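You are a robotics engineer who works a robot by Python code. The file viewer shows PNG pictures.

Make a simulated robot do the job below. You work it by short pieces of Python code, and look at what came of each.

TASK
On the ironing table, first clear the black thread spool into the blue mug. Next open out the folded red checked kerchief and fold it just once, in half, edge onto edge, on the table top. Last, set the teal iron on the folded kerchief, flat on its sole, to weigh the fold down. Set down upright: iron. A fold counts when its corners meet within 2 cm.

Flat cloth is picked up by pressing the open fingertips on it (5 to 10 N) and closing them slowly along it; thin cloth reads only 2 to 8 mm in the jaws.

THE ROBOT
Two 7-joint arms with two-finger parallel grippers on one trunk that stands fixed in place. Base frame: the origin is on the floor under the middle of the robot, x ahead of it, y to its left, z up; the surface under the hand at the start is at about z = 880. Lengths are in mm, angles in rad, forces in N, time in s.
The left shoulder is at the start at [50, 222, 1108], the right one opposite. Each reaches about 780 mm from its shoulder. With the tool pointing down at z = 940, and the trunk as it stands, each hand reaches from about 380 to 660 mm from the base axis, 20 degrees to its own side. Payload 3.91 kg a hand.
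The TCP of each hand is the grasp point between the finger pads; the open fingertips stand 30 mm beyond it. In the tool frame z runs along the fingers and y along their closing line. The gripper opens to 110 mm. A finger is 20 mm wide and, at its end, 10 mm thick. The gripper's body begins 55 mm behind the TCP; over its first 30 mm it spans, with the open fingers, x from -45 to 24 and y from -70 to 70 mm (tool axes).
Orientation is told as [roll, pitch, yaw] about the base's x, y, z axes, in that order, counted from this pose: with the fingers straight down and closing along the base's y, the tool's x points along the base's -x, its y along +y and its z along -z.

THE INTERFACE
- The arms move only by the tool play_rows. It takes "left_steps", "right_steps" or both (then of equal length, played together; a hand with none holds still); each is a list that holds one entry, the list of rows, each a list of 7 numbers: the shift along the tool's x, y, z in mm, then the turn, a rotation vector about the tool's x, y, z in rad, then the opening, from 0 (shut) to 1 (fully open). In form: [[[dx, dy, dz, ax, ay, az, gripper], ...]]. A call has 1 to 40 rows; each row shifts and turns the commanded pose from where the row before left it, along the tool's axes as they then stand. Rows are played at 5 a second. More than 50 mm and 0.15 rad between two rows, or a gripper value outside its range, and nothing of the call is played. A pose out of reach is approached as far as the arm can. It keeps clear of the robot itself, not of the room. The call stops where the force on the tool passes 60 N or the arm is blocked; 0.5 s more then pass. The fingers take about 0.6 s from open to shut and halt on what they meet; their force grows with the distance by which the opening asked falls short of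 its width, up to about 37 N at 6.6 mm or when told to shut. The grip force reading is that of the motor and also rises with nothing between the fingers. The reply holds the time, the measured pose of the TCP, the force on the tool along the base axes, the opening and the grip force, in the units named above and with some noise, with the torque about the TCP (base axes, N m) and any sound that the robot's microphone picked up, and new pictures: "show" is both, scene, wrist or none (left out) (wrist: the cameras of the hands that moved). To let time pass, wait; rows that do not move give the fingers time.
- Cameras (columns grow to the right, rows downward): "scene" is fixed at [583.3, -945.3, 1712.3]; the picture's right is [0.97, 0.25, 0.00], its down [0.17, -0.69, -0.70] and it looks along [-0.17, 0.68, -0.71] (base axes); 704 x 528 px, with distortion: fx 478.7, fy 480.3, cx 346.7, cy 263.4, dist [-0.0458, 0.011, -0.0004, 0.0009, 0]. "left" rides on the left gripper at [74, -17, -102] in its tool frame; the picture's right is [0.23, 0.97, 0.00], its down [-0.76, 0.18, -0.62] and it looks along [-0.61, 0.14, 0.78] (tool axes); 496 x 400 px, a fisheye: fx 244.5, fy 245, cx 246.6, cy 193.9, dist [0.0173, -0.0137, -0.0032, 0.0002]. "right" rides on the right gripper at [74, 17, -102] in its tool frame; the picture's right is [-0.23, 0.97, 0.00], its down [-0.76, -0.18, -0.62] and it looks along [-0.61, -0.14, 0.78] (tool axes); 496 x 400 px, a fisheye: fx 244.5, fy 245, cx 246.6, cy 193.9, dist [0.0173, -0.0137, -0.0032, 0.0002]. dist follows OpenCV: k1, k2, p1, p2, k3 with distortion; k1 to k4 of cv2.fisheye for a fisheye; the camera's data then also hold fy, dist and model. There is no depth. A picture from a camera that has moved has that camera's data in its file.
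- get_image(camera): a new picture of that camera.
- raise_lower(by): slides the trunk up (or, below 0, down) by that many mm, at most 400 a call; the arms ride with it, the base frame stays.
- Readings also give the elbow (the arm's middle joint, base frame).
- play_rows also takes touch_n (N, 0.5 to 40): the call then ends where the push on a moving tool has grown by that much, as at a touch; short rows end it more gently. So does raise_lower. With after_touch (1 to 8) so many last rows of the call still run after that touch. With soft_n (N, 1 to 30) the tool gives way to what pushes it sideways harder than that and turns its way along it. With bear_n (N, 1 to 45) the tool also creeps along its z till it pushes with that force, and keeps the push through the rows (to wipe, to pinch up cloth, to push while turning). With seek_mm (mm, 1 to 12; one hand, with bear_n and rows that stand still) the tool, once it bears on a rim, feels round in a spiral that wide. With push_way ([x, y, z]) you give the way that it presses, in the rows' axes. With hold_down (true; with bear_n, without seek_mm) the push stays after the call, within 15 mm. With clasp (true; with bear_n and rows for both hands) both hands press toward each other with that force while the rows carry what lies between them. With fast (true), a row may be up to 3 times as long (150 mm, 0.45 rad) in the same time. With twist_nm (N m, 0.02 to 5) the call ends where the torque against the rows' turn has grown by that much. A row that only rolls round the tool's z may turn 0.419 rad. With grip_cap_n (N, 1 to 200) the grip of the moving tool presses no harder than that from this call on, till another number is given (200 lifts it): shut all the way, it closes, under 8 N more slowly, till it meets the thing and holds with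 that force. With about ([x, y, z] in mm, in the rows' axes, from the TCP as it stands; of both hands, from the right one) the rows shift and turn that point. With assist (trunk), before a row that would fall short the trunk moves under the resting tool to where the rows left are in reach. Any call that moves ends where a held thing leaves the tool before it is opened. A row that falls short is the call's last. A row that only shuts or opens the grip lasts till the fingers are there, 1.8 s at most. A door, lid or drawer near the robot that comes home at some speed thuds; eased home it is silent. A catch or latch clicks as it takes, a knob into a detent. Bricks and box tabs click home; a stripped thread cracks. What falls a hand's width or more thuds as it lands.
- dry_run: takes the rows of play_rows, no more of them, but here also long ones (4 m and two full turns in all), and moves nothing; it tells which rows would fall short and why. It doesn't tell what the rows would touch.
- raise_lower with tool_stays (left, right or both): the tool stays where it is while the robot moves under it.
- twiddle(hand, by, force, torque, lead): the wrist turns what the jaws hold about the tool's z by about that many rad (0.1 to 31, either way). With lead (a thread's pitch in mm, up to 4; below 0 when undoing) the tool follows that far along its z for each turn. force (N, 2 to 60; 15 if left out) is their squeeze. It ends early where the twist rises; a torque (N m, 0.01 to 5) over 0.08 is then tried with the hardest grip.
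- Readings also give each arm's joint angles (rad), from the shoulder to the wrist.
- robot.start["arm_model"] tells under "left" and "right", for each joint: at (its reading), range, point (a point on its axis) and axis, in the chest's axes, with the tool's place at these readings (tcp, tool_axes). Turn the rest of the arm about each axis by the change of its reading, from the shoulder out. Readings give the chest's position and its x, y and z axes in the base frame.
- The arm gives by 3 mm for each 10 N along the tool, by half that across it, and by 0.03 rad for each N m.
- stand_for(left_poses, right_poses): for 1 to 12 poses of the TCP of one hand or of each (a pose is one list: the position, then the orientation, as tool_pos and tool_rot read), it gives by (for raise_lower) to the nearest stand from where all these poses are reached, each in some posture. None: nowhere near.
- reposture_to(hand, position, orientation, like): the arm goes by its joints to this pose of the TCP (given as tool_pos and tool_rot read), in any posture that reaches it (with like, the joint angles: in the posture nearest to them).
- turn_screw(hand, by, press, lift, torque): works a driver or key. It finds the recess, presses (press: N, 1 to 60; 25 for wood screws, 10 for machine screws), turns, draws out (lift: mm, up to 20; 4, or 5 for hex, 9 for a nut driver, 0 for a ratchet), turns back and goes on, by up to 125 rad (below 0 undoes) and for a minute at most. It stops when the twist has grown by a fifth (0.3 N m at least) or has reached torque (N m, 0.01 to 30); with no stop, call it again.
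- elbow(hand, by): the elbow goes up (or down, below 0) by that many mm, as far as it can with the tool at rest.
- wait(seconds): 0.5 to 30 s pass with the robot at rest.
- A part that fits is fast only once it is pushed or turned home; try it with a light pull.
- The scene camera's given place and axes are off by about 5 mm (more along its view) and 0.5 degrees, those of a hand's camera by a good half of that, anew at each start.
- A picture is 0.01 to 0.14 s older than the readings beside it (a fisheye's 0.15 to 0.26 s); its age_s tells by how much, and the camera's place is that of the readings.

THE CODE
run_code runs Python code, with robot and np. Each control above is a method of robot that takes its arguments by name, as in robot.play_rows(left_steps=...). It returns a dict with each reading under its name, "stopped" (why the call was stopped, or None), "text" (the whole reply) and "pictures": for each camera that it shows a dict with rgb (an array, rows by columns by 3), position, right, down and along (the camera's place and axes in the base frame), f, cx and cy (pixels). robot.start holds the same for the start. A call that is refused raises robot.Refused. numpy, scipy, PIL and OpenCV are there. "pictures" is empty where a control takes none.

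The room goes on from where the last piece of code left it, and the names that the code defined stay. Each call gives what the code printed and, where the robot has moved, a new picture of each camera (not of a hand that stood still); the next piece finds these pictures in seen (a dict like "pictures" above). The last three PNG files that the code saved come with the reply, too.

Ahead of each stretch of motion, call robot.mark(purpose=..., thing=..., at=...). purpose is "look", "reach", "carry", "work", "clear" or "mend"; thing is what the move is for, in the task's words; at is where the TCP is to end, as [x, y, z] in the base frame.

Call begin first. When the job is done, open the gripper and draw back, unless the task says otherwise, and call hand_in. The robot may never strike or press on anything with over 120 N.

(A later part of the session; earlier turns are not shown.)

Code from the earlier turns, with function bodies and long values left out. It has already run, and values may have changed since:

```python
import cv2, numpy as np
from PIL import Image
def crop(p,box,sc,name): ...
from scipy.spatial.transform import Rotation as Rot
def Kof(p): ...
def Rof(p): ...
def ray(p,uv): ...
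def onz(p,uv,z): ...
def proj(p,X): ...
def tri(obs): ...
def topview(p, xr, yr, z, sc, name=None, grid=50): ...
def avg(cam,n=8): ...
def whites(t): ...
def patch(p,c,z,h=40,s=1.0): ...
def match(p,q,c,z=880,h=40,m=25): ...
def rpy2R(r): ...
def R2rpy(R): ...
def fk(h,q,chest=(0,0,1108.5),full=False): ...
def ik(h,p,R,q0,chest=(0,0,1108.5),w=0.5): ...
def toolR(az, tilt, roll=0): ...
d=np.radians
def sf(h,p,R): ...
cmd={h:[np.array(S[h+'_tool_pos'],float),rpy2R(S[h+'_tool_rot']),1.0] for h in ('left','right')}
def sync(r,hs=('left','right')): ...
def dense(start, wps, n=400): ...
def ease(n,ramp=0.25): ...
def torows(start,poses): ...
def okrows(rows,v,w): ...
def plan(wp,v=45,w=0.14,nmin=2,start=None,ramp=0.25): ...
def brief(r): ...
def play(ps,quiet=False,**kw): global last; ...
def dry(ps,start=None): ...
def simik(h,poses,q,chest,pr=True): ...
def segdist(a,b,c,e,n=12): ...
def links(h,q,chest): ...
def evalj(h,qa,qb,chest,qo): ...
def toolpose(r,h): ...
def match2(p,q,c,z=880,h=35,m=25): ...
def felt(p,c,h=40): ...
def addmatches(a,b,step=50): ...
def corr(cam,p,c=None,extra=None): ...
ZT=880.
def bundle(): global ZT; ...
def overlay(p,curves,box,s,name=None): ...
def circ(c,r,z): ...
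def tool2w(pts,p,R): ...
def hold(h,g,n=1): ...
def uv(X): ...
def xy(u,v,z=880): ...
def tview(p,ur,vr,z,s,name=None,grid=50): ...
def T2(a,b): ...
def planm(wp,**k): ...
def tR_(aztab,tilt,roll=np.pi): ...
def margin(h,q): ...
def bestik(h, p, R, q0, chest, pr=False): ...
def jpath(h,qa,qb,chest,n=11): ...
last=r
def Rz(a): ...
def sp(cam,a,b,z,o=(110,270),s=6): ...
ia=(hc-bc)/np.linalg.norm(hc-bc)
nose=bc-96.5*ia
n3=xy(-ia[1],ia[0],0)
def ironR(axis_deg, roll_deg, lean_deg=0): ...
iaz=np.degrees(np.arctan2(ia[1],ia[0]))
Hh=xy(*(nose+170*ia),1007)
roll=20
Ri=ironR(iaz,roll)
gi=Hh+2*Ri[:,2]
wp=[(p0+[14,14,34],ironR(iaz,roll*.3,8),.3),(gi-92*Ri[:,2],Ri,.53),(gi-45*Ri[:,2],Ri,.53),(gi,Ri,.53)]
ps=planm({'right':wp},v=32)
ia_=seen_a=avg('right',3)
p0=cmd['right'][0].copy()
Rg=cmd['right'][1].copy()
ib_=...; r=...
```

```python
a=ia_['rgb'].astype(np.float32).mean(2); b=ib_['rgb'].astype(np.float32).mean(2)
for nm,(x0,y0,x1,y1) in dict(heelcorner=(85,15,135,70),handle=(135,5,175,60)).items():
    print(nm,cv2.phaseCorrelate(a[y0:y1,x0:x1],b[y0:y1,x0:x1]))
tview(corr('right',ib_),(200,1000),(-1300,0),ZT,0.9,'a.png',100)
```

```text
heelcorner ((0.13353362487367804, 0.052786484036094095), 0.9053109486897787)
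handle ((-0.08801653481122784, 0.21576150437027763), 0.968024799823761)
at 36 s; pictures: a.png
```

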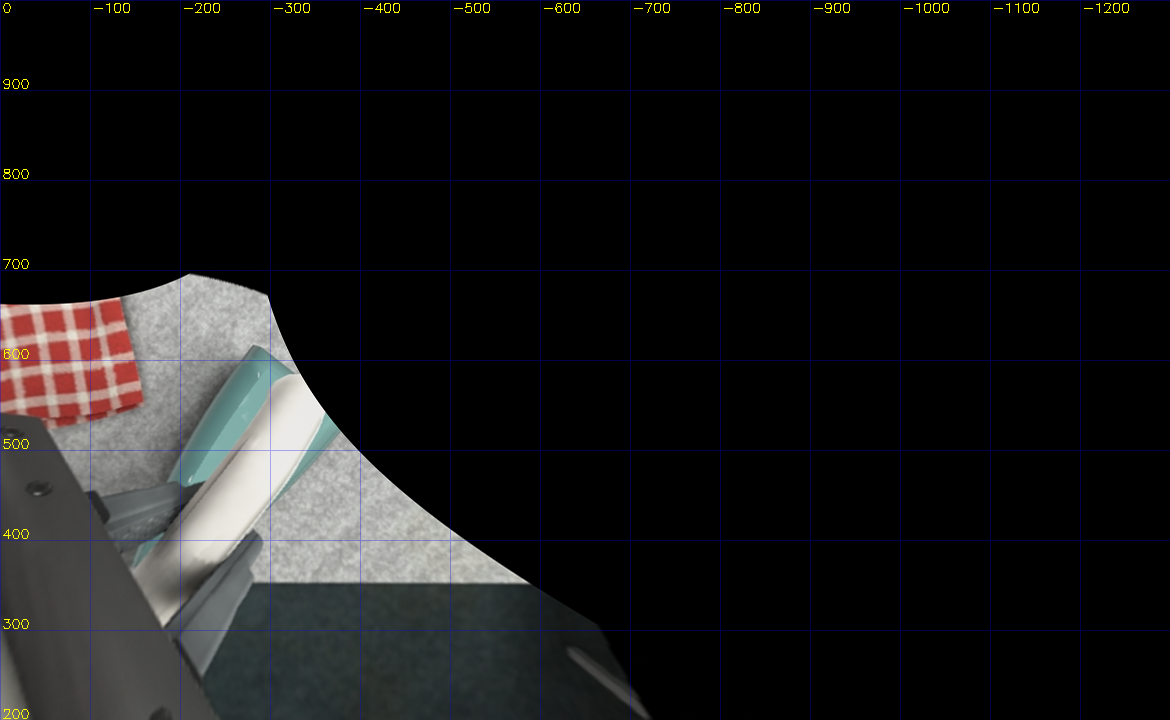

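```python
zc=cmd['right'][0][2]+5
pp=xy(515,-640,zc)
robot.mark(purpose='carry',thing='teal iron',at=list(map(float,pp)))
wp=[(xy(495,-300,zc),Rz(d(5))@Rg,0),(xy(515,-500,zc),Rz(d(40))@Rg,0)]
ps=plan({'right':wp},v=18,w=0.06,ramp=.35); r=dry(ps)
if 'every row' in r['text']:
    r=play(ps); print(r['right_ft_torque'])
    ic_=avg('right',3); tview(corr('right',ic_),(200,1000),(-1300,0),ZT,0.9,'a.png',100)
```

```text
20 rows: every row is in reach
t=40.7 stopped=None
 left pos [351.6, 86.5, 1284.1] rot [-0.003, -0.21, -0.35] F [0.2, 0.0, -0.5] w 110.2 gf 0.1 elbow [260.2, 363.4, 1367.1] q [ 2.2   0.56 -1.39  1.82 -1.08  1.79 -2.12]
 right pos [8.8, -719.2, 1019.2] rot [0.346, 0.005, 2.374] F [-0.6, 0.1, -12.3] w 29.6 gf 36.9 elbow [-103.9, -459.6, 1309.3] q [ 1.    2.31 -1.58  1.54 -1.52  1.14  0.06] chest [-0.8, -1.7, 1207.0]
[-0.18, -0.17, 0.03]
at 41 s; pictures: scene, right, a.png
```

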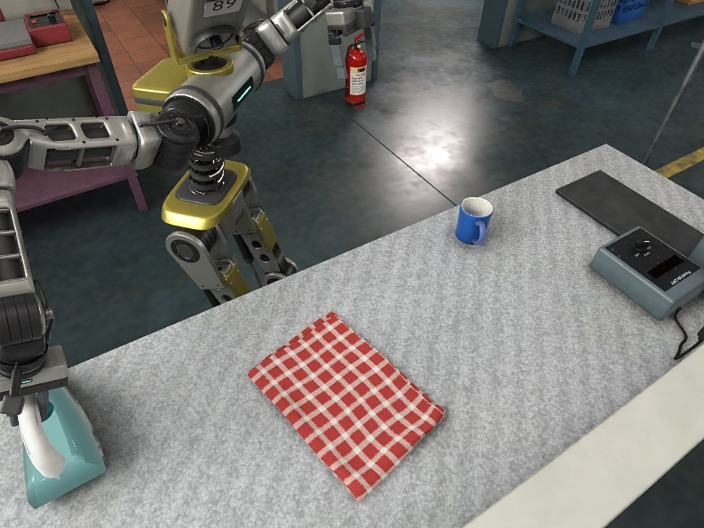

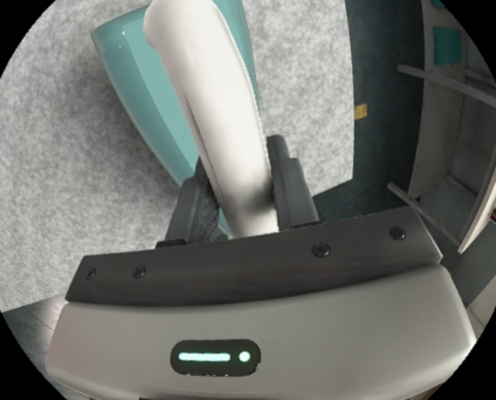

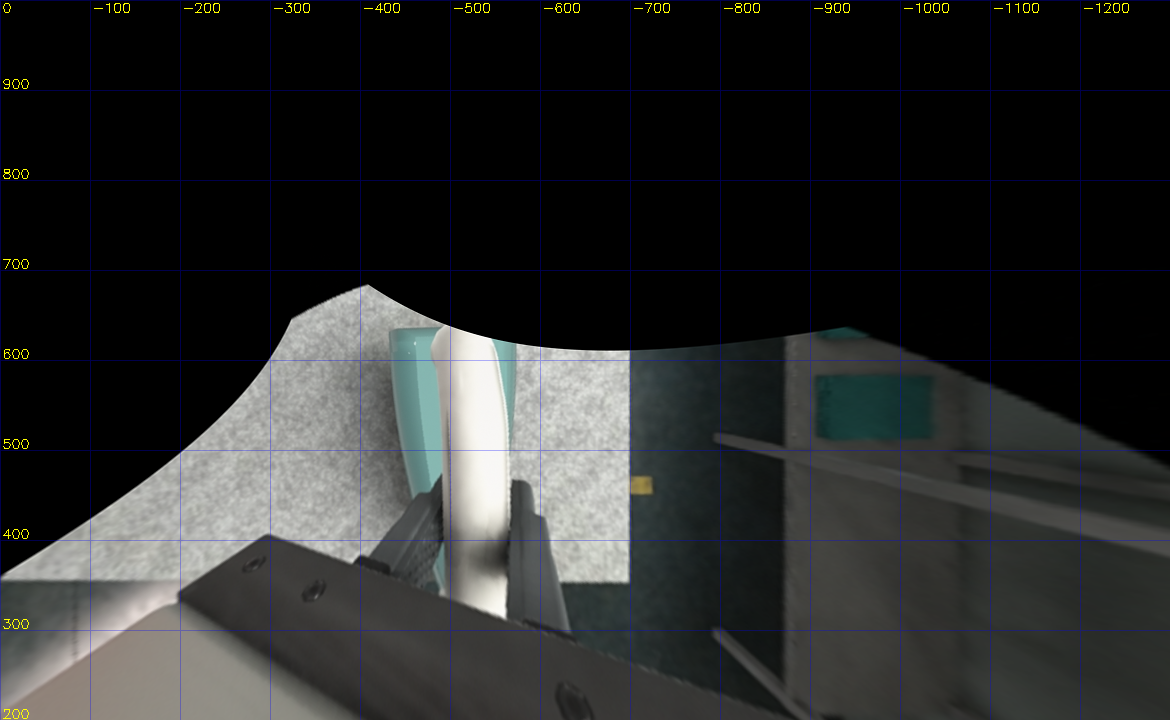

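```python
Rp=Rz(d(47))@Rg; pp=xy(528,-622,1005.5)
robot.mark(purpose='carry',thing='teal iron',at=list(map(float,pp)))
sync(last)
wp=[(xy(527,-612,1017),Rp,0),(xy(528,-622,1012),Rp,0),(xy(528,-622,1007.5),Rp,0)]
ps=plan({'right':wp},v=17,w=0.06,ramp=.4); ps['right']+= [ps['right'][-1]]*2; r=dry(ps)
if 'every row' in r['text']:
    r=play(ps); print(r['right_ft_torque'],r.get('right_mean force'))
```

```text
14 rows: every row is in reach
t=43.9 stopped=None
 left pos [352.0, 85.7, 1284.1] rot [-0.003, -0.21, -0.35] F [-0.1, 0.0, -0.8] w 110.2 gf 0.0 elbow [260.2, 363.4, 1367.1] q [ 2.2   0.56 -1.39  1.82 -1.08  1.79 -2.12]
 right pos [-64.9, -812.0, 1007.4] rot [0.356, -0.005, 2.497] F [-0.4, -0.6, -12.6] w 29.6 gf 36.3 elbow [-84.2, -485.0, 1256.9] q [ 1.18  2.13 -1.77  0.92 -1.39  1.09 -0.54] chest [-1.0, -1.9, 1207.0]
[-0.11, -0.16, 0.01] [-0.08, -0.3, -12.79]
at 44 s; pictures: scene, right
```

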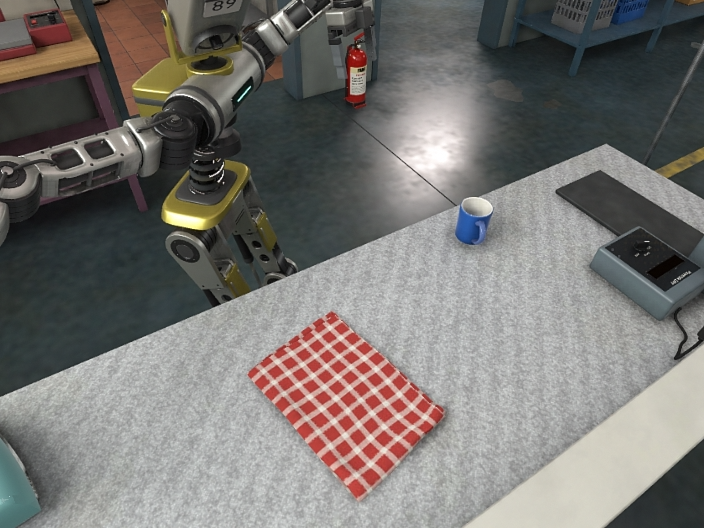

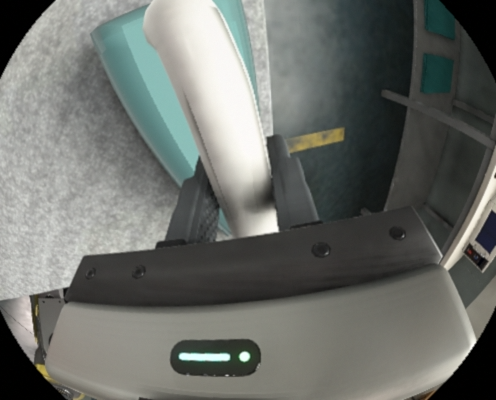

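```python
p0=cmd['right'][0].copy()
r=play({'right':[(p0-[0,0,k],cmd['right'][1],0) for k in (2,4,5.5,6.5,6.5,6.5)]}); print(r['right_ft_torque'],r.get('right_mean force'))
```

```text
t=45.2 stopped=None
 left pos [351.9, 86.8, 1283.4] rot [-0.005, -0.21, -0.35] F [-0.3, 0.1, -0.5] w 110.2 gf 0.0 elbow [260.2, 363.4, 1367.1] q [ 2.2   0.56 -1.39  1.82 -1.08  1.79 -2.12]
 right pos [-67.0, -810.9, 1007.1] rot [0.359, -0.011, 2.505] F [1.6, -1.7, -1.4] w 29.6 gf 37.3 elbow [-84.2, -485.0, 1256.9] q [ 1.18  2.13 -1.78  0.93 -1.39  1.09 -0.54] chest [0.7, -0.5, 1206.9]
[-0.21, 0.15, -0.06] [0.49, -1.42, -0.34]
at 45 s; pictures: scene
```

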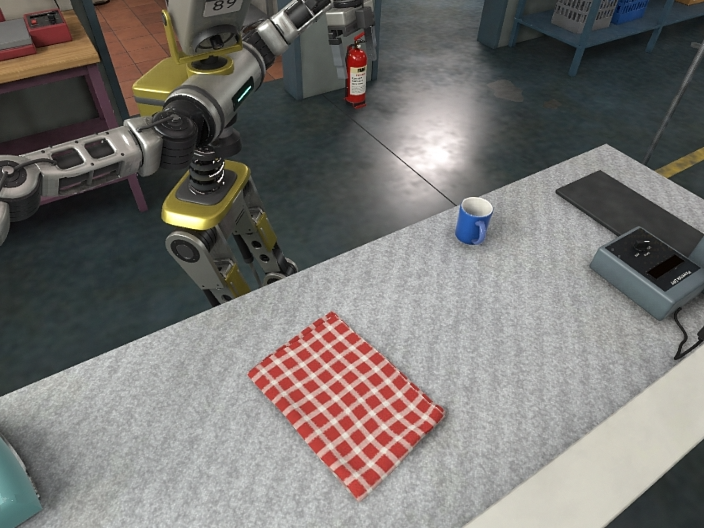

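```python
PARK=toolpose(last,'right')
sync(last); p0=cmd['right'][0].copy(); Rg=cmd['right'][1].copy()
up=p0-95*Rg[:,2]
robot.mark(purpose='clear',thing='teal iron',at=list(map(float,up)))
ps=plan({'right':[(up,Rg,.5)]},v=30,start={'right':[p0,Rg,.5]})
ps['right']=[(p0,Rg,.5)]+ps['right']
play(ps)
r8=avg('right',5); R8=toolpose(last,'right')
A1=np.array([516.5,61]); diag=np.array([np.cos(d(-33)),np.sin(d(-33))])
RA=tR_(57,0)
for zmid,umid in ((1060,700),(1030,720),(1100,650),(1000,720)):
    wp=[(xy(600,-480,1085),tR_(15,0),.4),(xy(umid,-280,zmid),tR_(30,0),.35),(xy(*(A1+30*diag),975),RA,.33)]
    ps=planm({'right':wp},v=45); dry(ps)
```

```text
t=48.6 stopped=None
 left pos [351.8, 86.9, 1283.6] rot [-0.005, -0.21, -0.35] F [0.1, 0.3, -0.2] w 110.2 gf 0.1 elbow [260.2, 363.4, 1367.1] q [ 2.2   0.56 -1.39  1.82 -1.08  1.79 -2.12]
 right pos [-46.9, -785.3, 1090.6] rot [0.351, -0.006, 2.505] F [0.1, 0.1, 1.0] w 55.3 gf 0.1 elbow [-98.2, -460.0, 1309.2] q [ 0.97  2.28 -1.5   1.12 -1.37  1.23 -0.48] chest [0.7, -0.4, 1206.8]
24 rows: every row is in reach
25 rows: every row is in reach
22 rows: every row is in reach
25 rows: every row is in reach
at 49 s; pictures: scene, right
```

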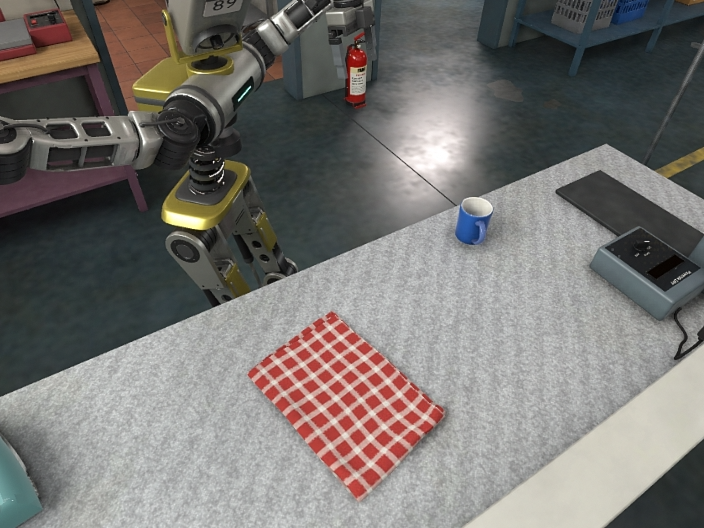

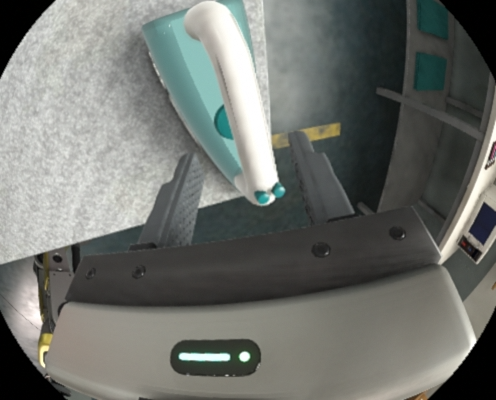

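```python
endp=xy(*(A1+30*diag),975)
for wp in ([(xy(600,-400,1075),tR_(20,5),.4),(endp,RA,.33)],
           [(xy(600,-480,1085),tR_(15,0),.4),(xy(650,-280,1100),tR_(30,0),.35),(endp,RA,.33)],
           [(xy(600,-480,1085),tR_(15,0),.4),(xy(700,-280,1030),tR_(30,0),.35),(endp,RA,.33)],
           [(xy(600,-480,1040),tR_(15,0),.4),(xy(680,-280,970),tR_(30,0),.35),(endp,RA,.33)]):
    ps=planm({'right':wp+[(xy(700,330,1000),tR_(40,45),.3)]},v=45); dry(ps)
q0=np.array(last['right_joint angles']); ch=np.array(last['chest position'])
qb,e=bestik('right',endp,RA,np.array([1.6,1.0,-1.7,1.8,-1.5,1.5,0.5]),ch); print(np.round(qb,2),e)
pn=uv(PARK[0]); pa=np.array([np.cos(d(8.2)),np.sin(d(8.2))]); IRON=(xy(*(pn-75*pa),1007),xy(*(pn+70*pa),1007))
jpath('right',q0,qb,ch)
```

```text
32 rows: every row is in reach
35 rows: every row is in reach
37 rows: every row is in reach
36 rows: every row is in reach
[ 1.58  1.23 -1.73  1.83 -1.6   1.43  0.39] 0.00034899933154306124
0.0 tcp [ -46. -785. 1091.] elb [ -96. -461. 1309.] lean 20 arm-iron 280 tip-iron 76
0.1 tcp [  17. -766. 1040.] elb [ -80. -479. 1286.] lean 15 arm-iron 255 tip-iron 36
0.2 tcp [  82. -739. 1000.] elb [ -60. -493. 1265.] lean 10 arm-iron 255 tip-iron 100
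0.3 tcp [ 144. -703.  969.] elb [ -37. -505. 1246.] lean 7 arm-iron 282 tip-iron 180
0.4 tcp [ 203. -661.  949.] elb [ -11. -513. 1229.] lean 5 arm-iron 326 tip-iron 259
0.5 tcp [ 257. -613.  937.] elb [  17. -519. 1216.] lean 5 arm-iron 354 tip-iron 335
0.6 tcp [ 305. -562.  934.] elb [  46. -521. 1207.] lean 5 arm-iron 360 tip-iron 405
0.7 tcp [ 345. -509.  938.] elb [  77. -520. 1201.] lean 4 arm-iron 374 tip-iron 470
0.8 tcp [ 376. -456.  947.] elb [ 108. -515. 1198.] lean 4 arm-iron 392 tip-iron 530
0.9 tcp [ 399. -403.  960.] elb [ 139. -508. 1200.] lean 2 arm-iron 414 tip-iron 584
code28:7: RuntimeWarning: invalid value encountered in arccos
  print(round(s,1),'tcp',np.round(p),'elb',np.round(L[0][1]),'lean %.0f'%np.degrees(np.arccos(-R[2,2])),'arm-iron %.0f'%min(segdist(*l,*IRON) for l in L[:2]),'tip-iron %.0f'%min(segdist(t,t,*IRON) for t in tips))
1.0 tcp [ 414. -352.  975.] elb [ 168. -497. 1205.] lean nan arm-iron 440 tip-iron 632
at 49 s; pictures: scene
```

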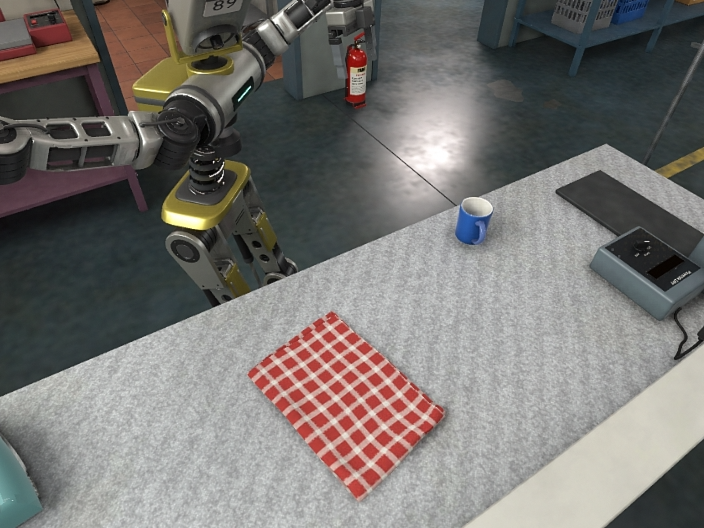

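```python
endp=xy(*(A1+30*diag),945)
ps=planm({'right':[(xy(595,-400,1075),tR_(20,5),.4),(endp+xy(5,-40,45),tR_(53,0),.33),(endp,RA,.33)]},v=45)
r=dry(ps)
if 'every row' in r['text']:
    robot.mark(purpose='reach',thing='red checked kerchief',at=list(map(float,endp-[0,0,30])))
    play(ps)
    r9=avg('right',6); rr9=corr('right',r9)
def tips(r,h='right'):
    p,R=toolpose(r,h); w=r[h+'_width']/2
    return [tool2w([[9,s*w,30],[9,s*(w+10),30],[-9,s*(w+10),30],[-9,s*w,30],[9,s*w,30]],p,R) for s in (1,-1)]
T=tips(last); T2_=[np.c_[t[:,:2],np.full(5,886)] for t in T]
overlay(rr9,T+T2_,(130,40,380,250),4,'a.png'); tview(rr9,(470,620),(-40,110),885,6,'b.png',10)
```

```text
21 rows: every row is in reach
t=53.8 stopped=None
 left pos [351.8, 87.0, 1283.7] rot [-0.005, -0.21, -0.35] F [0.4, -0.7, -0.3] w 110.2 gf 0.0 elbow [260.2, 363.4, 1367.1] q [ 2.2   0.56 -1.39  1.82 -1.08  1.79 -2.12]
 right pos [417.7, -353.8, 945.0] rot [0.007, -0.002, -2.939] F [-0.1, -1.1, -1.0] w 36.4 gf 0.1 elbow [162.0, -485.5, 1125.4] q [ 0.84  1.14 -0.9   1.8  -1.85  1.63  0.34] chest [0.4, -0.6, 1208.6]
at 54 s; pictures: scene, right, a.png, b.png
```

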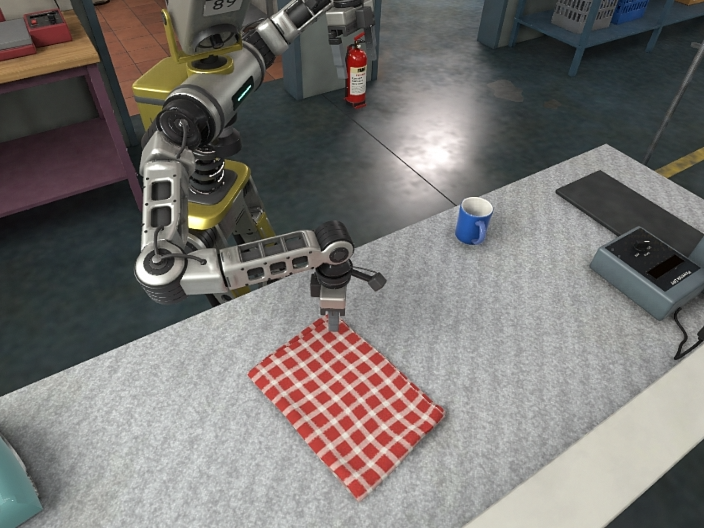

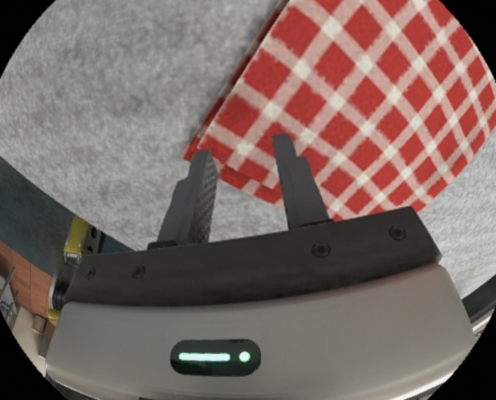

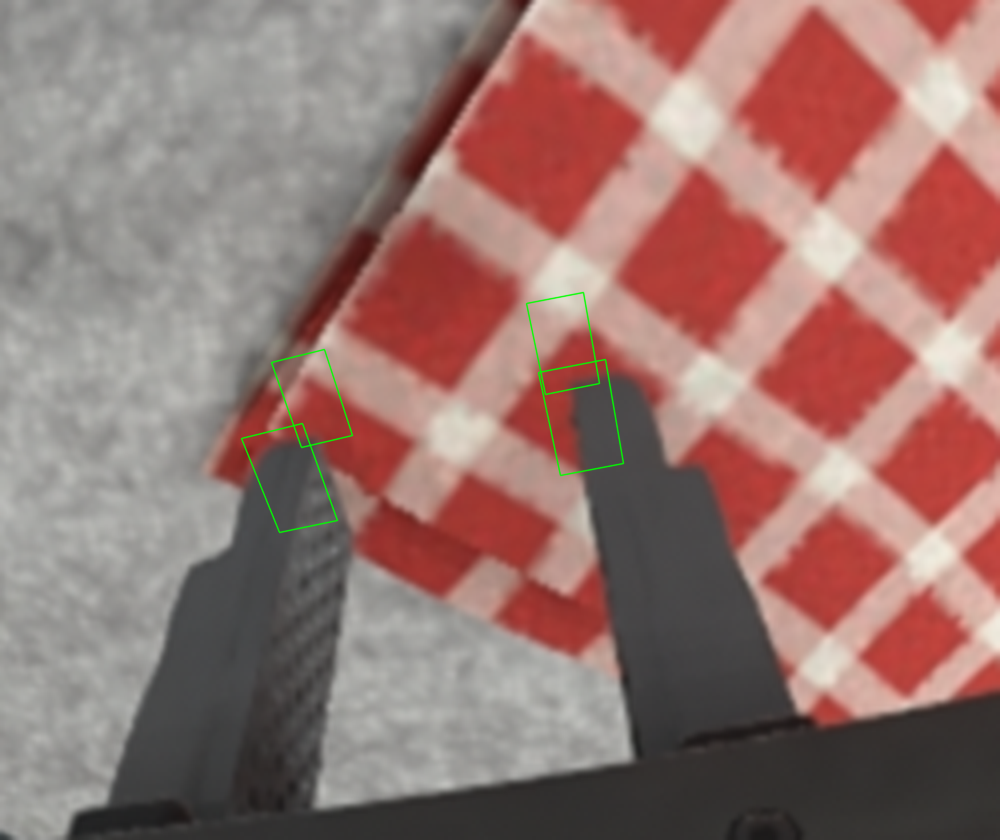

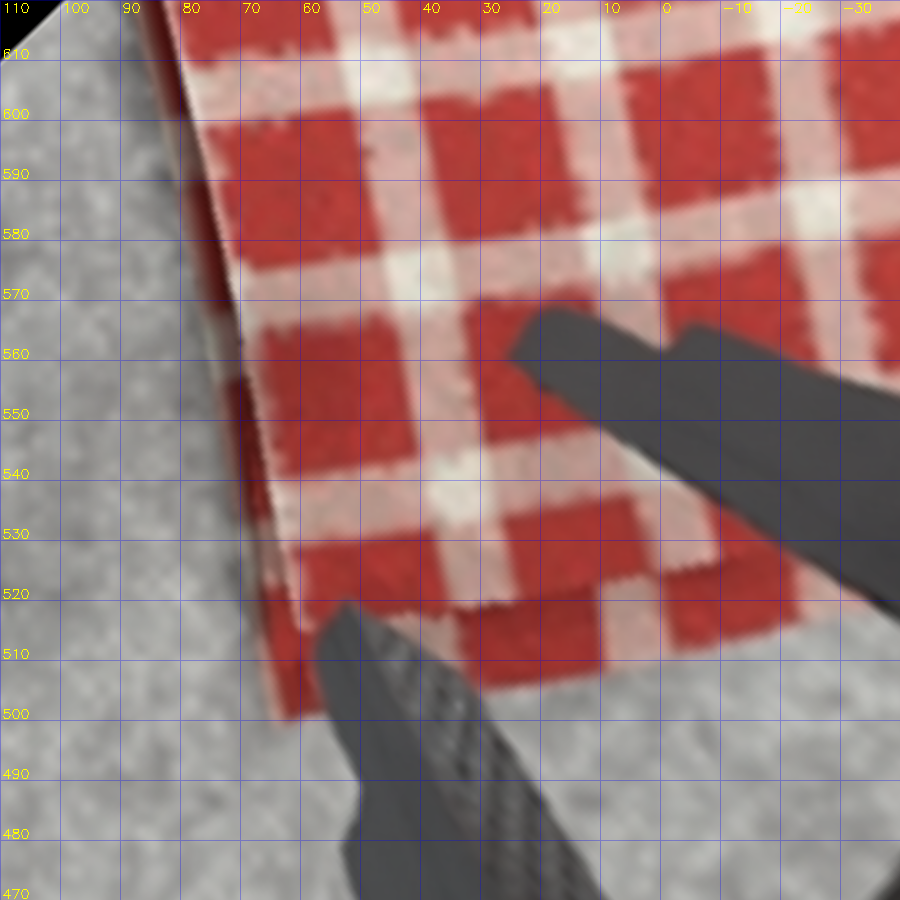

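```python
def press(h,p,R,g,touch=2.0,above=6):
    # down to just above p (TCP where the tips meet the cloth), then on by touch
    n=max(2,int(np.ceil(np.linalg.norm(p+[0,0,above]-cmd[h][0])/12)))
    ps=plan({h:[(p+[0,0,above],R,g)]},v=14); play(ps,quiet=True)
    rows=[(p+[0,0,above-k],R,g) for k in np.arange(2,above+9,2)]
    return play({h:rows},touch_n=touch,quiet=True)
def pinch(h,g0,N=5,n=8,shift=np.zeros(3)):
    p,R,_=cmd[h]; gs=[g0,g0]+list(np.linspace(g0,0,n+1)[1:])+[0]
    poses=[(p+shift*(1-g/g0),R,g) for g in gs]
    r=play({h:poses},bear_n=N,grip_cap_n=200); sync(r,[h]); return r
sync(last)
pA=xy(*(A1+33*diag),916)
robot.mark(purpose='reach',thing='red checked kerchief',at=list(map(float,pA)))
r=press('right',pA,RA,.33); brief(r)
r=pinch('right',.33,5); print(r['text'][-400:])
```

```text
t=56.8 stopped=stopped in row 5 (right hand): the force on the tool changed by as much as was asked; the commanded pose now lies on the row's line, as far along as the tool got
 left pos [351.7, 87.1, 1283.7] rot [-0.005, -0.21, -0.35] F [-0.1, -0.3, 0.3] w 110.2 gf 0.1 elbow [260.2, 363.4, 1367.1] q [ 2.2   0.56 -1.39  1.82 -1.08  1.79 -2.12]
 right pos [414.9, -356.3, 914.5] rot [-0.003, 0.007, -2.931] F [0.1, -0.4, 1.4] w 36.4 gf 0.2 elbow [157.7, -486.8, 1119.5] q [ 0.78  1.14 -0.92  1.78 -1.88  1.54  0.32] chest [0.3, -0.5, 1208.6]
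t=64.8 stopped=None
 left pos [351.6, 87.3, 1283.7] rot [-0.005, -0.21, -0.35] F [0.2, -0.3, 0.3] w 110.2 gf 0.1 elbow [260.2, 363.4, 1367.1] q [ 2.2   0.56 -1.39  1.82 -1.08  1.79 -2.12]
 right pos [414.5, -355.6, 915.1] rot [-0.006, 0.003, -2.93] F [1.6, 0.0, 5.0] w 2.5 gf 6.7 elbow [155.6, -486.6, 1115.6] q [ 0.78  1.14 -0.92  1.77 -1.88  1.54  0.32] chest [0.2, -0.4, 1208.6]
t_ft_torque: [0.0, -0.02, 0.05]
right_width: 2.5
right_grip_force: 6.7
right_joint angles: [0.78, 1.14, -0.918, 1.772, -1.88, 1.541, 0.319]
right_elbow: [155.6, -486.6, 1115.6]
right joints allow a turn about the tool's z of: [2.967, -3.316]
trunk travel left (down, up): [-450.0, 32.0]
chest position: [0.2, -0.4, 1208.6]
chest axes: [[1.0, 0.0, 0.0002], [0.0, 1.0, -0.0003], [-0.0002, 0.0003, 1.0]]
at 65 s; pictures: scene, right
```

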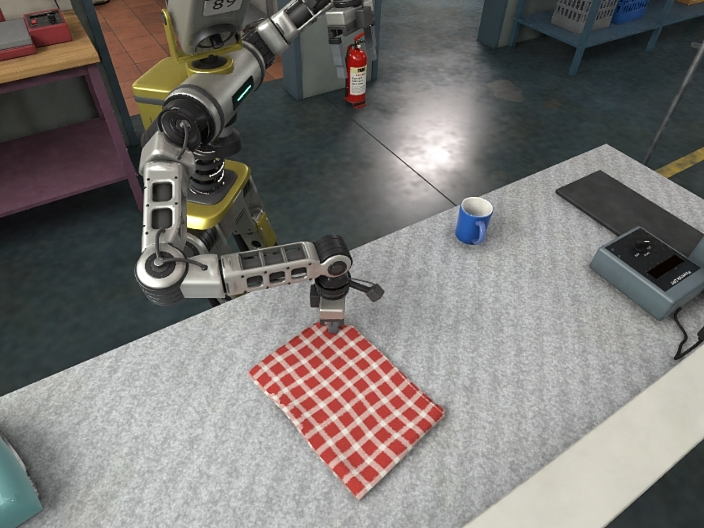

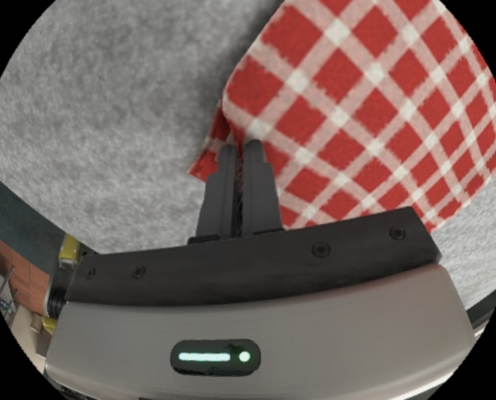

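```python
crop(seen['right'],(160,60,330,230),6,'a.png')
p0,R_,_=cmd['right']; p0=p0.copy()
robot.mark(purpose='work',thing='red checked kerchief',at=list(map(float,p0+xy(*(45*diag),55))))
ps=plan({'right':[(p0+xy(*(3*diag),12),R_,0),(p0+xy(*(45*diag),55),R_,0)]},v=16); ps['right']=[(p0,R_,0)]+ps['right']
r=play(ps)
crop(avg('scene',4),(240,280,400,400),7,'b.png'); crop(avg('right',4),(100,0,400,250),4,'c.png')
```

```text
t=66.7 stopped=None
 left pos [351.8, 87.0, 1283.7] rot [-0.005, -0.21, -0.35] F [0.3, 0.0, -1.1] w 110.2 gf 0.1 elbow [260.2, 363.4, 1367.1] q [ 2.2   0.56 -1.39  1.82 -1.08  1.79 -2.12]
 right pos [423.7, -400.2, 967.4] rot [-0.006, 0.001, -2.93] F [0.2, -0.4, -0.1] w 2.5 gf 6.3 elbow [153.7, -496.0, 1136.5] q [ 0.87  1.2  -0.86  1.7  -1.79  1.65  0.19] chest [0.4, -0.6, 1208.6]
at 67 s; pictures: scene, right, a.png, b.png, c.png
```

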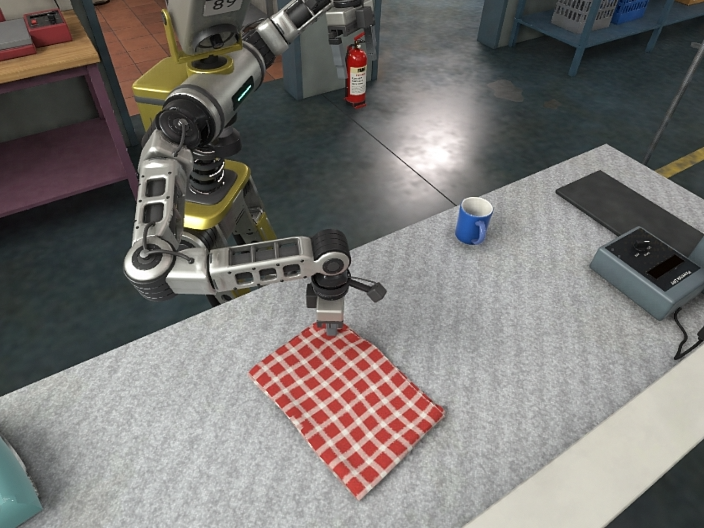

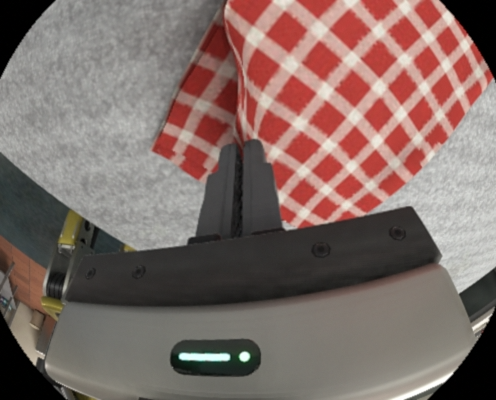

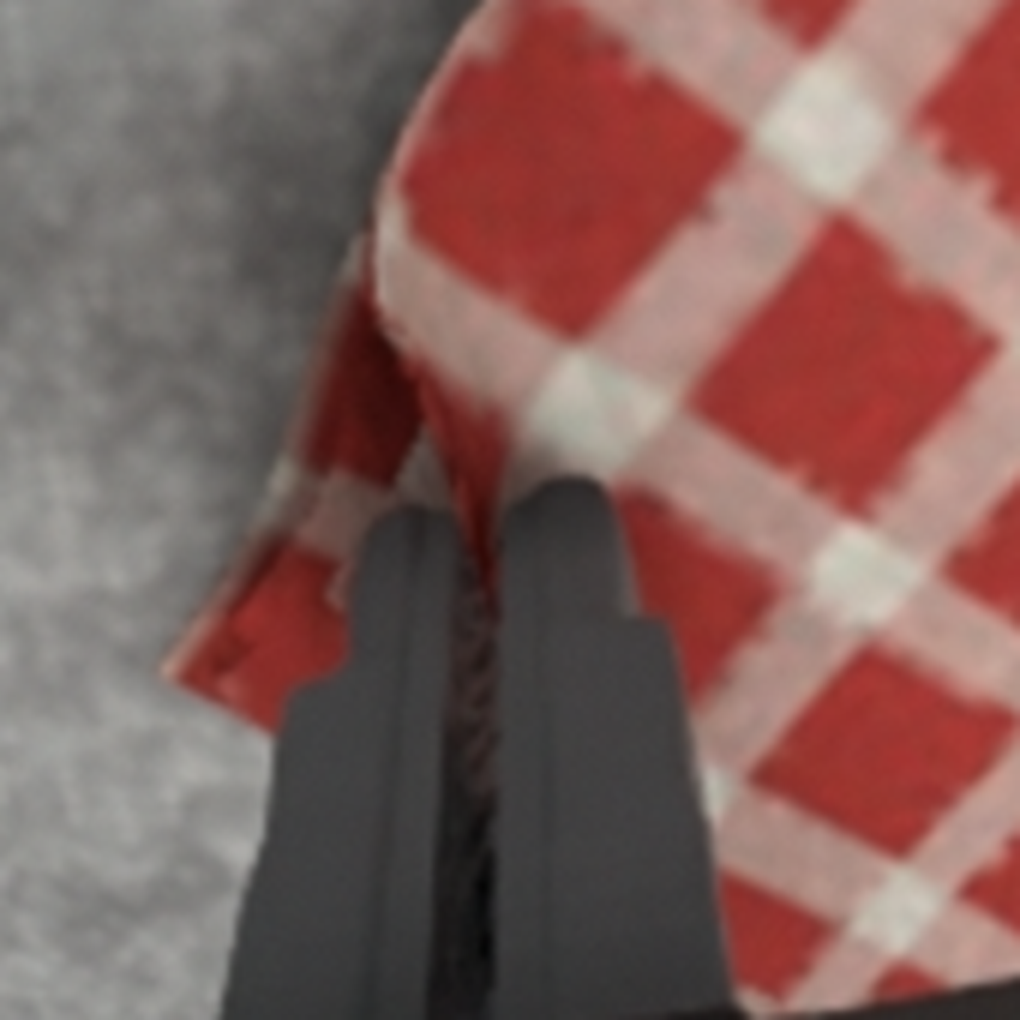

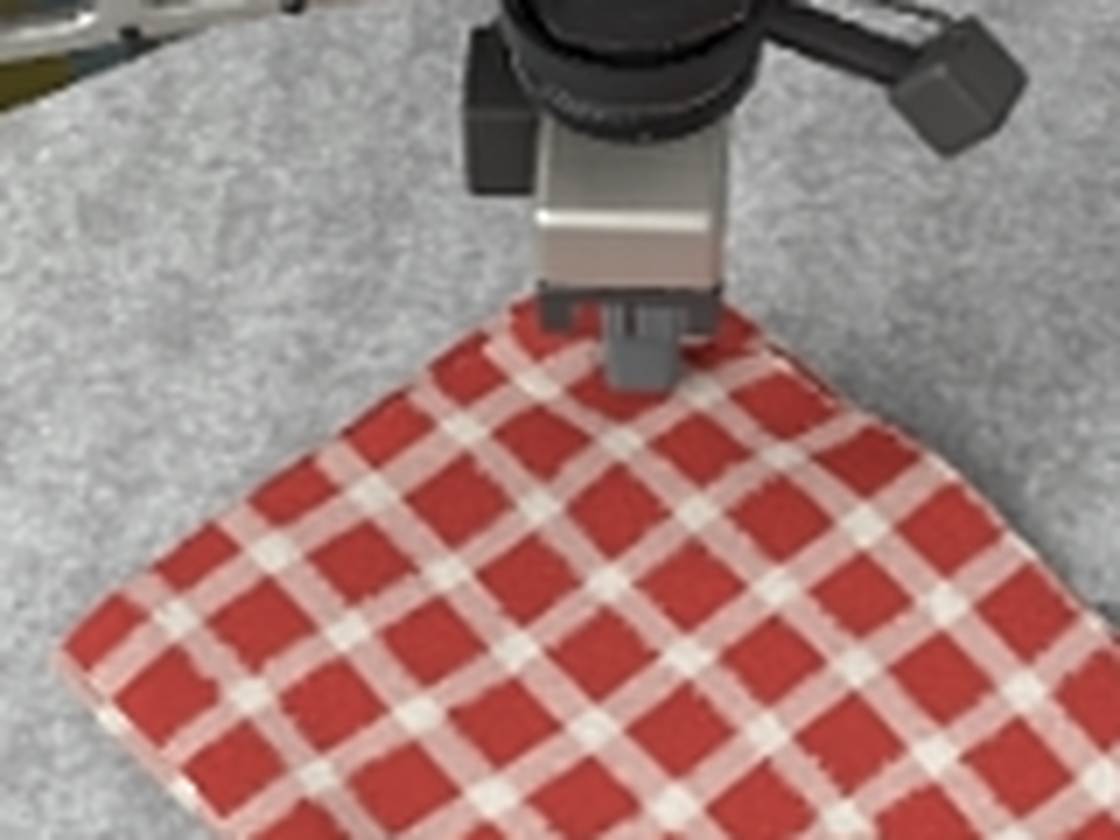

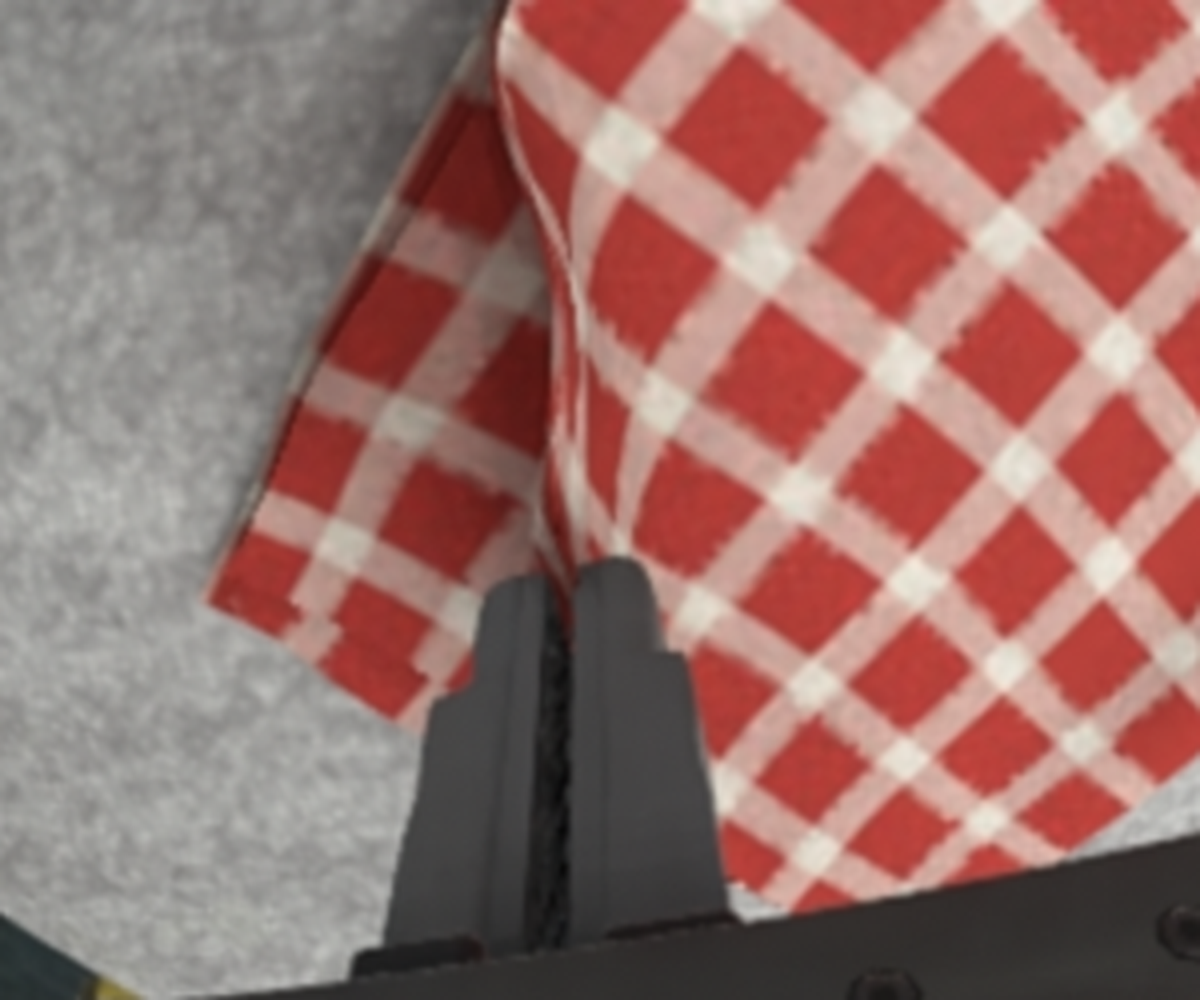

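```python
sync(last); p0,R_,_=cmd['right']; p0=p0.copy()
pe=xy(*(A1+205*diag),930)
robot.mark(purpose='work',thing='red checked kerchief',at=list(map(float,pe)))
ps=plan({'right':[(xy(*(A1+135*diag),980),R_,0),(pe,R_,0)]},v=25); play(ps,quiet=True)
A2=np.array([512.,65.])
robot.mark(purpose='reach',thing='red checked kerchief',at=list(map(float,xy(*(A2+33*diag),915))))
ps=plan({'right':[(pe+xy(*(6*diag),25),RA,.33),(xy(*(A1+150*diag),985),RA,.33),(xy(*(A2+45*diag),965),RA,.33),(xy(*(A2+33*diag),950),RA,.33)]},v=35,start={'right':[pe,R_,.33]})
ps['right']=[(pe,R_,.3)]+ps['right']; play(ps)
r10=avg('right',6); rr10=corr('right',r10); tview(rr10,(470,640),(-60,110),884,6,'b.png',10)
```

```text
t=71.4 stopped=None
 left pos [351.8, 87.0, 1283.7] rot [-0.005, -0.21, -0.35] F [-0.6, -0.1, -0.1] w 110.2 gf 0.0 elbow [260.2, 363.4, 1367.1] q [ 2.2   0.56 -1.39  1.82 -1.08  1.79 -2.12]
 right pos [414.5, -347.3, 948.6] rot [0.006, -0.001, -2.933] F [-0.4, 0.0, 0.5] w 36.8 gf 0.0 elbow [163.3, -486.5, 1126.7] q [ 0.84  1.14 -0.88  1.82 -1.85  1.64  0.36] chest [0.4, -0.6, 1208.6]
at 71 s; pictures: scene, right, b.png
```

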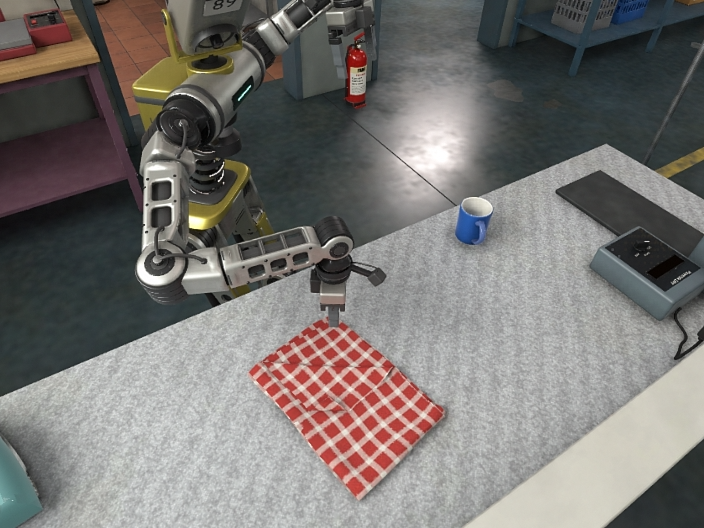

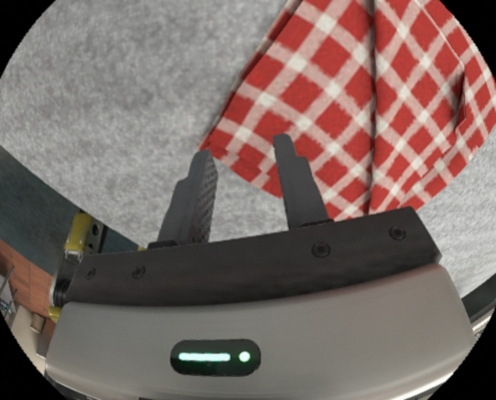

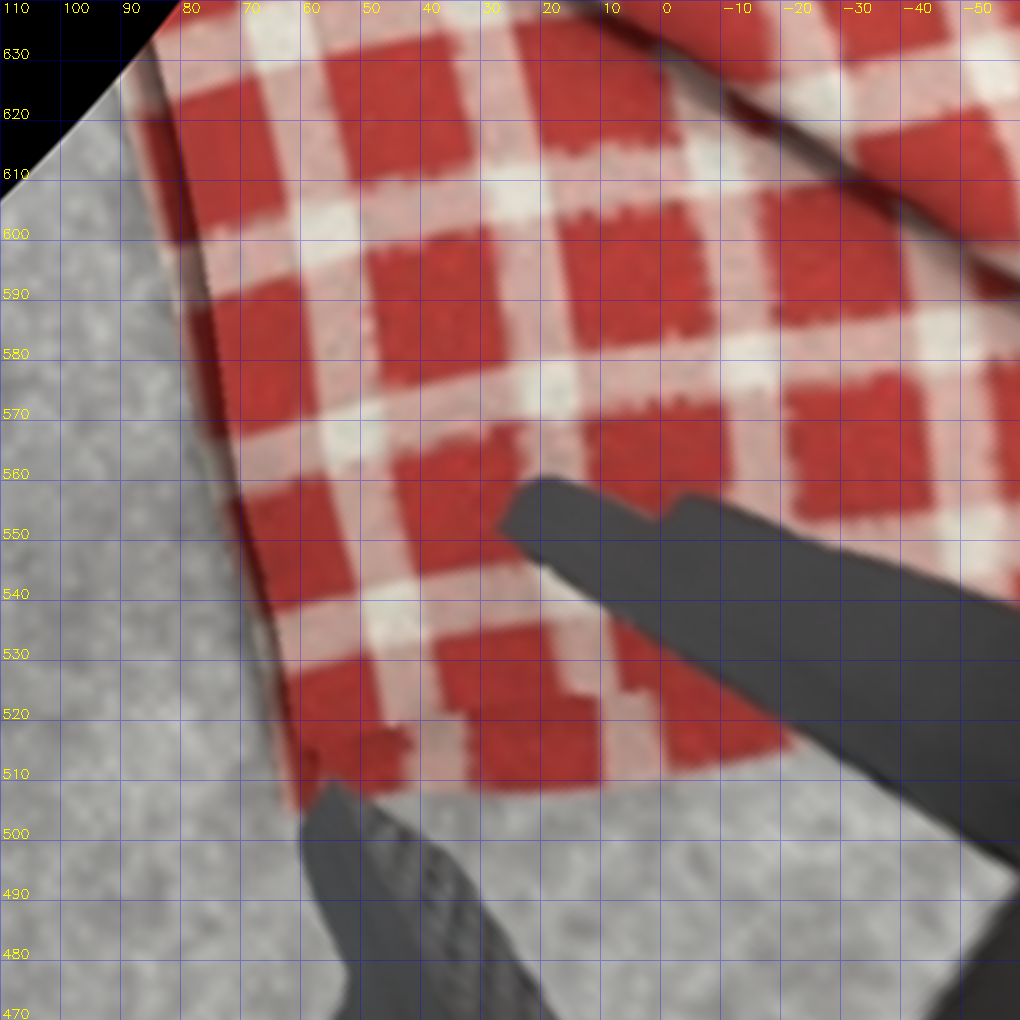

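```python
A2=np.array([515.5,60.5]); sync(last)
pA=xy(*(A2+34*diag),914)
robot.mark(purpose='reach',thing='red checked kerchief',at=list(map(float,pA)))
r=press('right',pA,RA,.33); print(r['right_tool_pos'],r['right_wrist_force'])
r=pinch('right',.33,5,n=6)
crop(avg('right',3),(160,60,330,230),6,'a.png')
ql=np.array(last['left_joint angles'])
for cz in (1208,1108,1060,1020):
  for tilt in (40,46,52):
    o=[]
    for azl in (-25,-35,-45):
        R=tR_(azl,tilt); p=xy(527,44,884+7)-30*R[:,2]
        q,e=bestik('left',p,R,np.array([1.6,-0.2,-1.5,1.0,-1.3,0.8,0.5]),np.array([0,0,cz])); o.append('%5.1f m%.2f'%(e,margin('left',q).min()))
    print(cz,tilt,o)
```

```text
[413.7, -355.3, 913.7] [0.1, -0.7, 1.3]
t=76.4 stopped=None
 left pos [351.7, 87.2, 1283.7] rot [-0.005, -0.21, -0.35] F [0.9, 0.1, 0.2] w 110.2 gf 0.0 elbow [260.2, 363.4, 1367.1] q [ 2.2   0.56 -1.39  1.82 -1.08  1.79 -2.12]
 right pos [414.8, -355.2, 913.8] rot [-0.005, 0.01, -2.93] F [0.0, -1.1, 4.6] w 0.0 gf 28.9 elbow [155.1, -485.9, 1114.2] q [ 0.76  1.14 -0.9   1.78 -1.88  1.53  0.32] chest [0.3, -0.5, 1208.6]
1208 40 [' 17.4 m0.01', ' 17.2 m0.01', ' 22.2 m0.01']
1208 46 ['  3.9 m0.01', '  4.0 m0.01', ' 10.4 m0.01']
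1208 52 ['  0.1 m0.05', '  0.1 m0.05', '  0.8 m0.01']
1108 40 [' 12.0 m0.01', ' 10.2 m0.01', ' 13.9 m0.01']
1108 46 ['  0.1 m0.02', '  0.1 m0.03', '  0.1 m0.01']
1108 52 ['  0.1 m0.08', '  0.1 m0.09', '  0.1 m0.07']
1060 40 [' 11.5 m0.01', '  9.4 m0.01', ' 13.0 m0.01']
1060 46 ['  0.1 m0.02', '  0.1 m0.04', '  0.1 m0.02']
1060 52 ['  0.1 m0.08', '  0.1 m0.10', '  0.1 m0.08']
1020 40 [' 11.8 m0.01', '  9.9 m0.01', ' 13.5 m0.01']
1020 46 ['  0.1 m0.02', '  0.1 m0.04', '  0.1 m0.02']
1020 52 ['  0.1 m0.08', '  0.1 m0.10', '  0.1 m0.08']
at 76 s; pictures: scene, right, a.png
```

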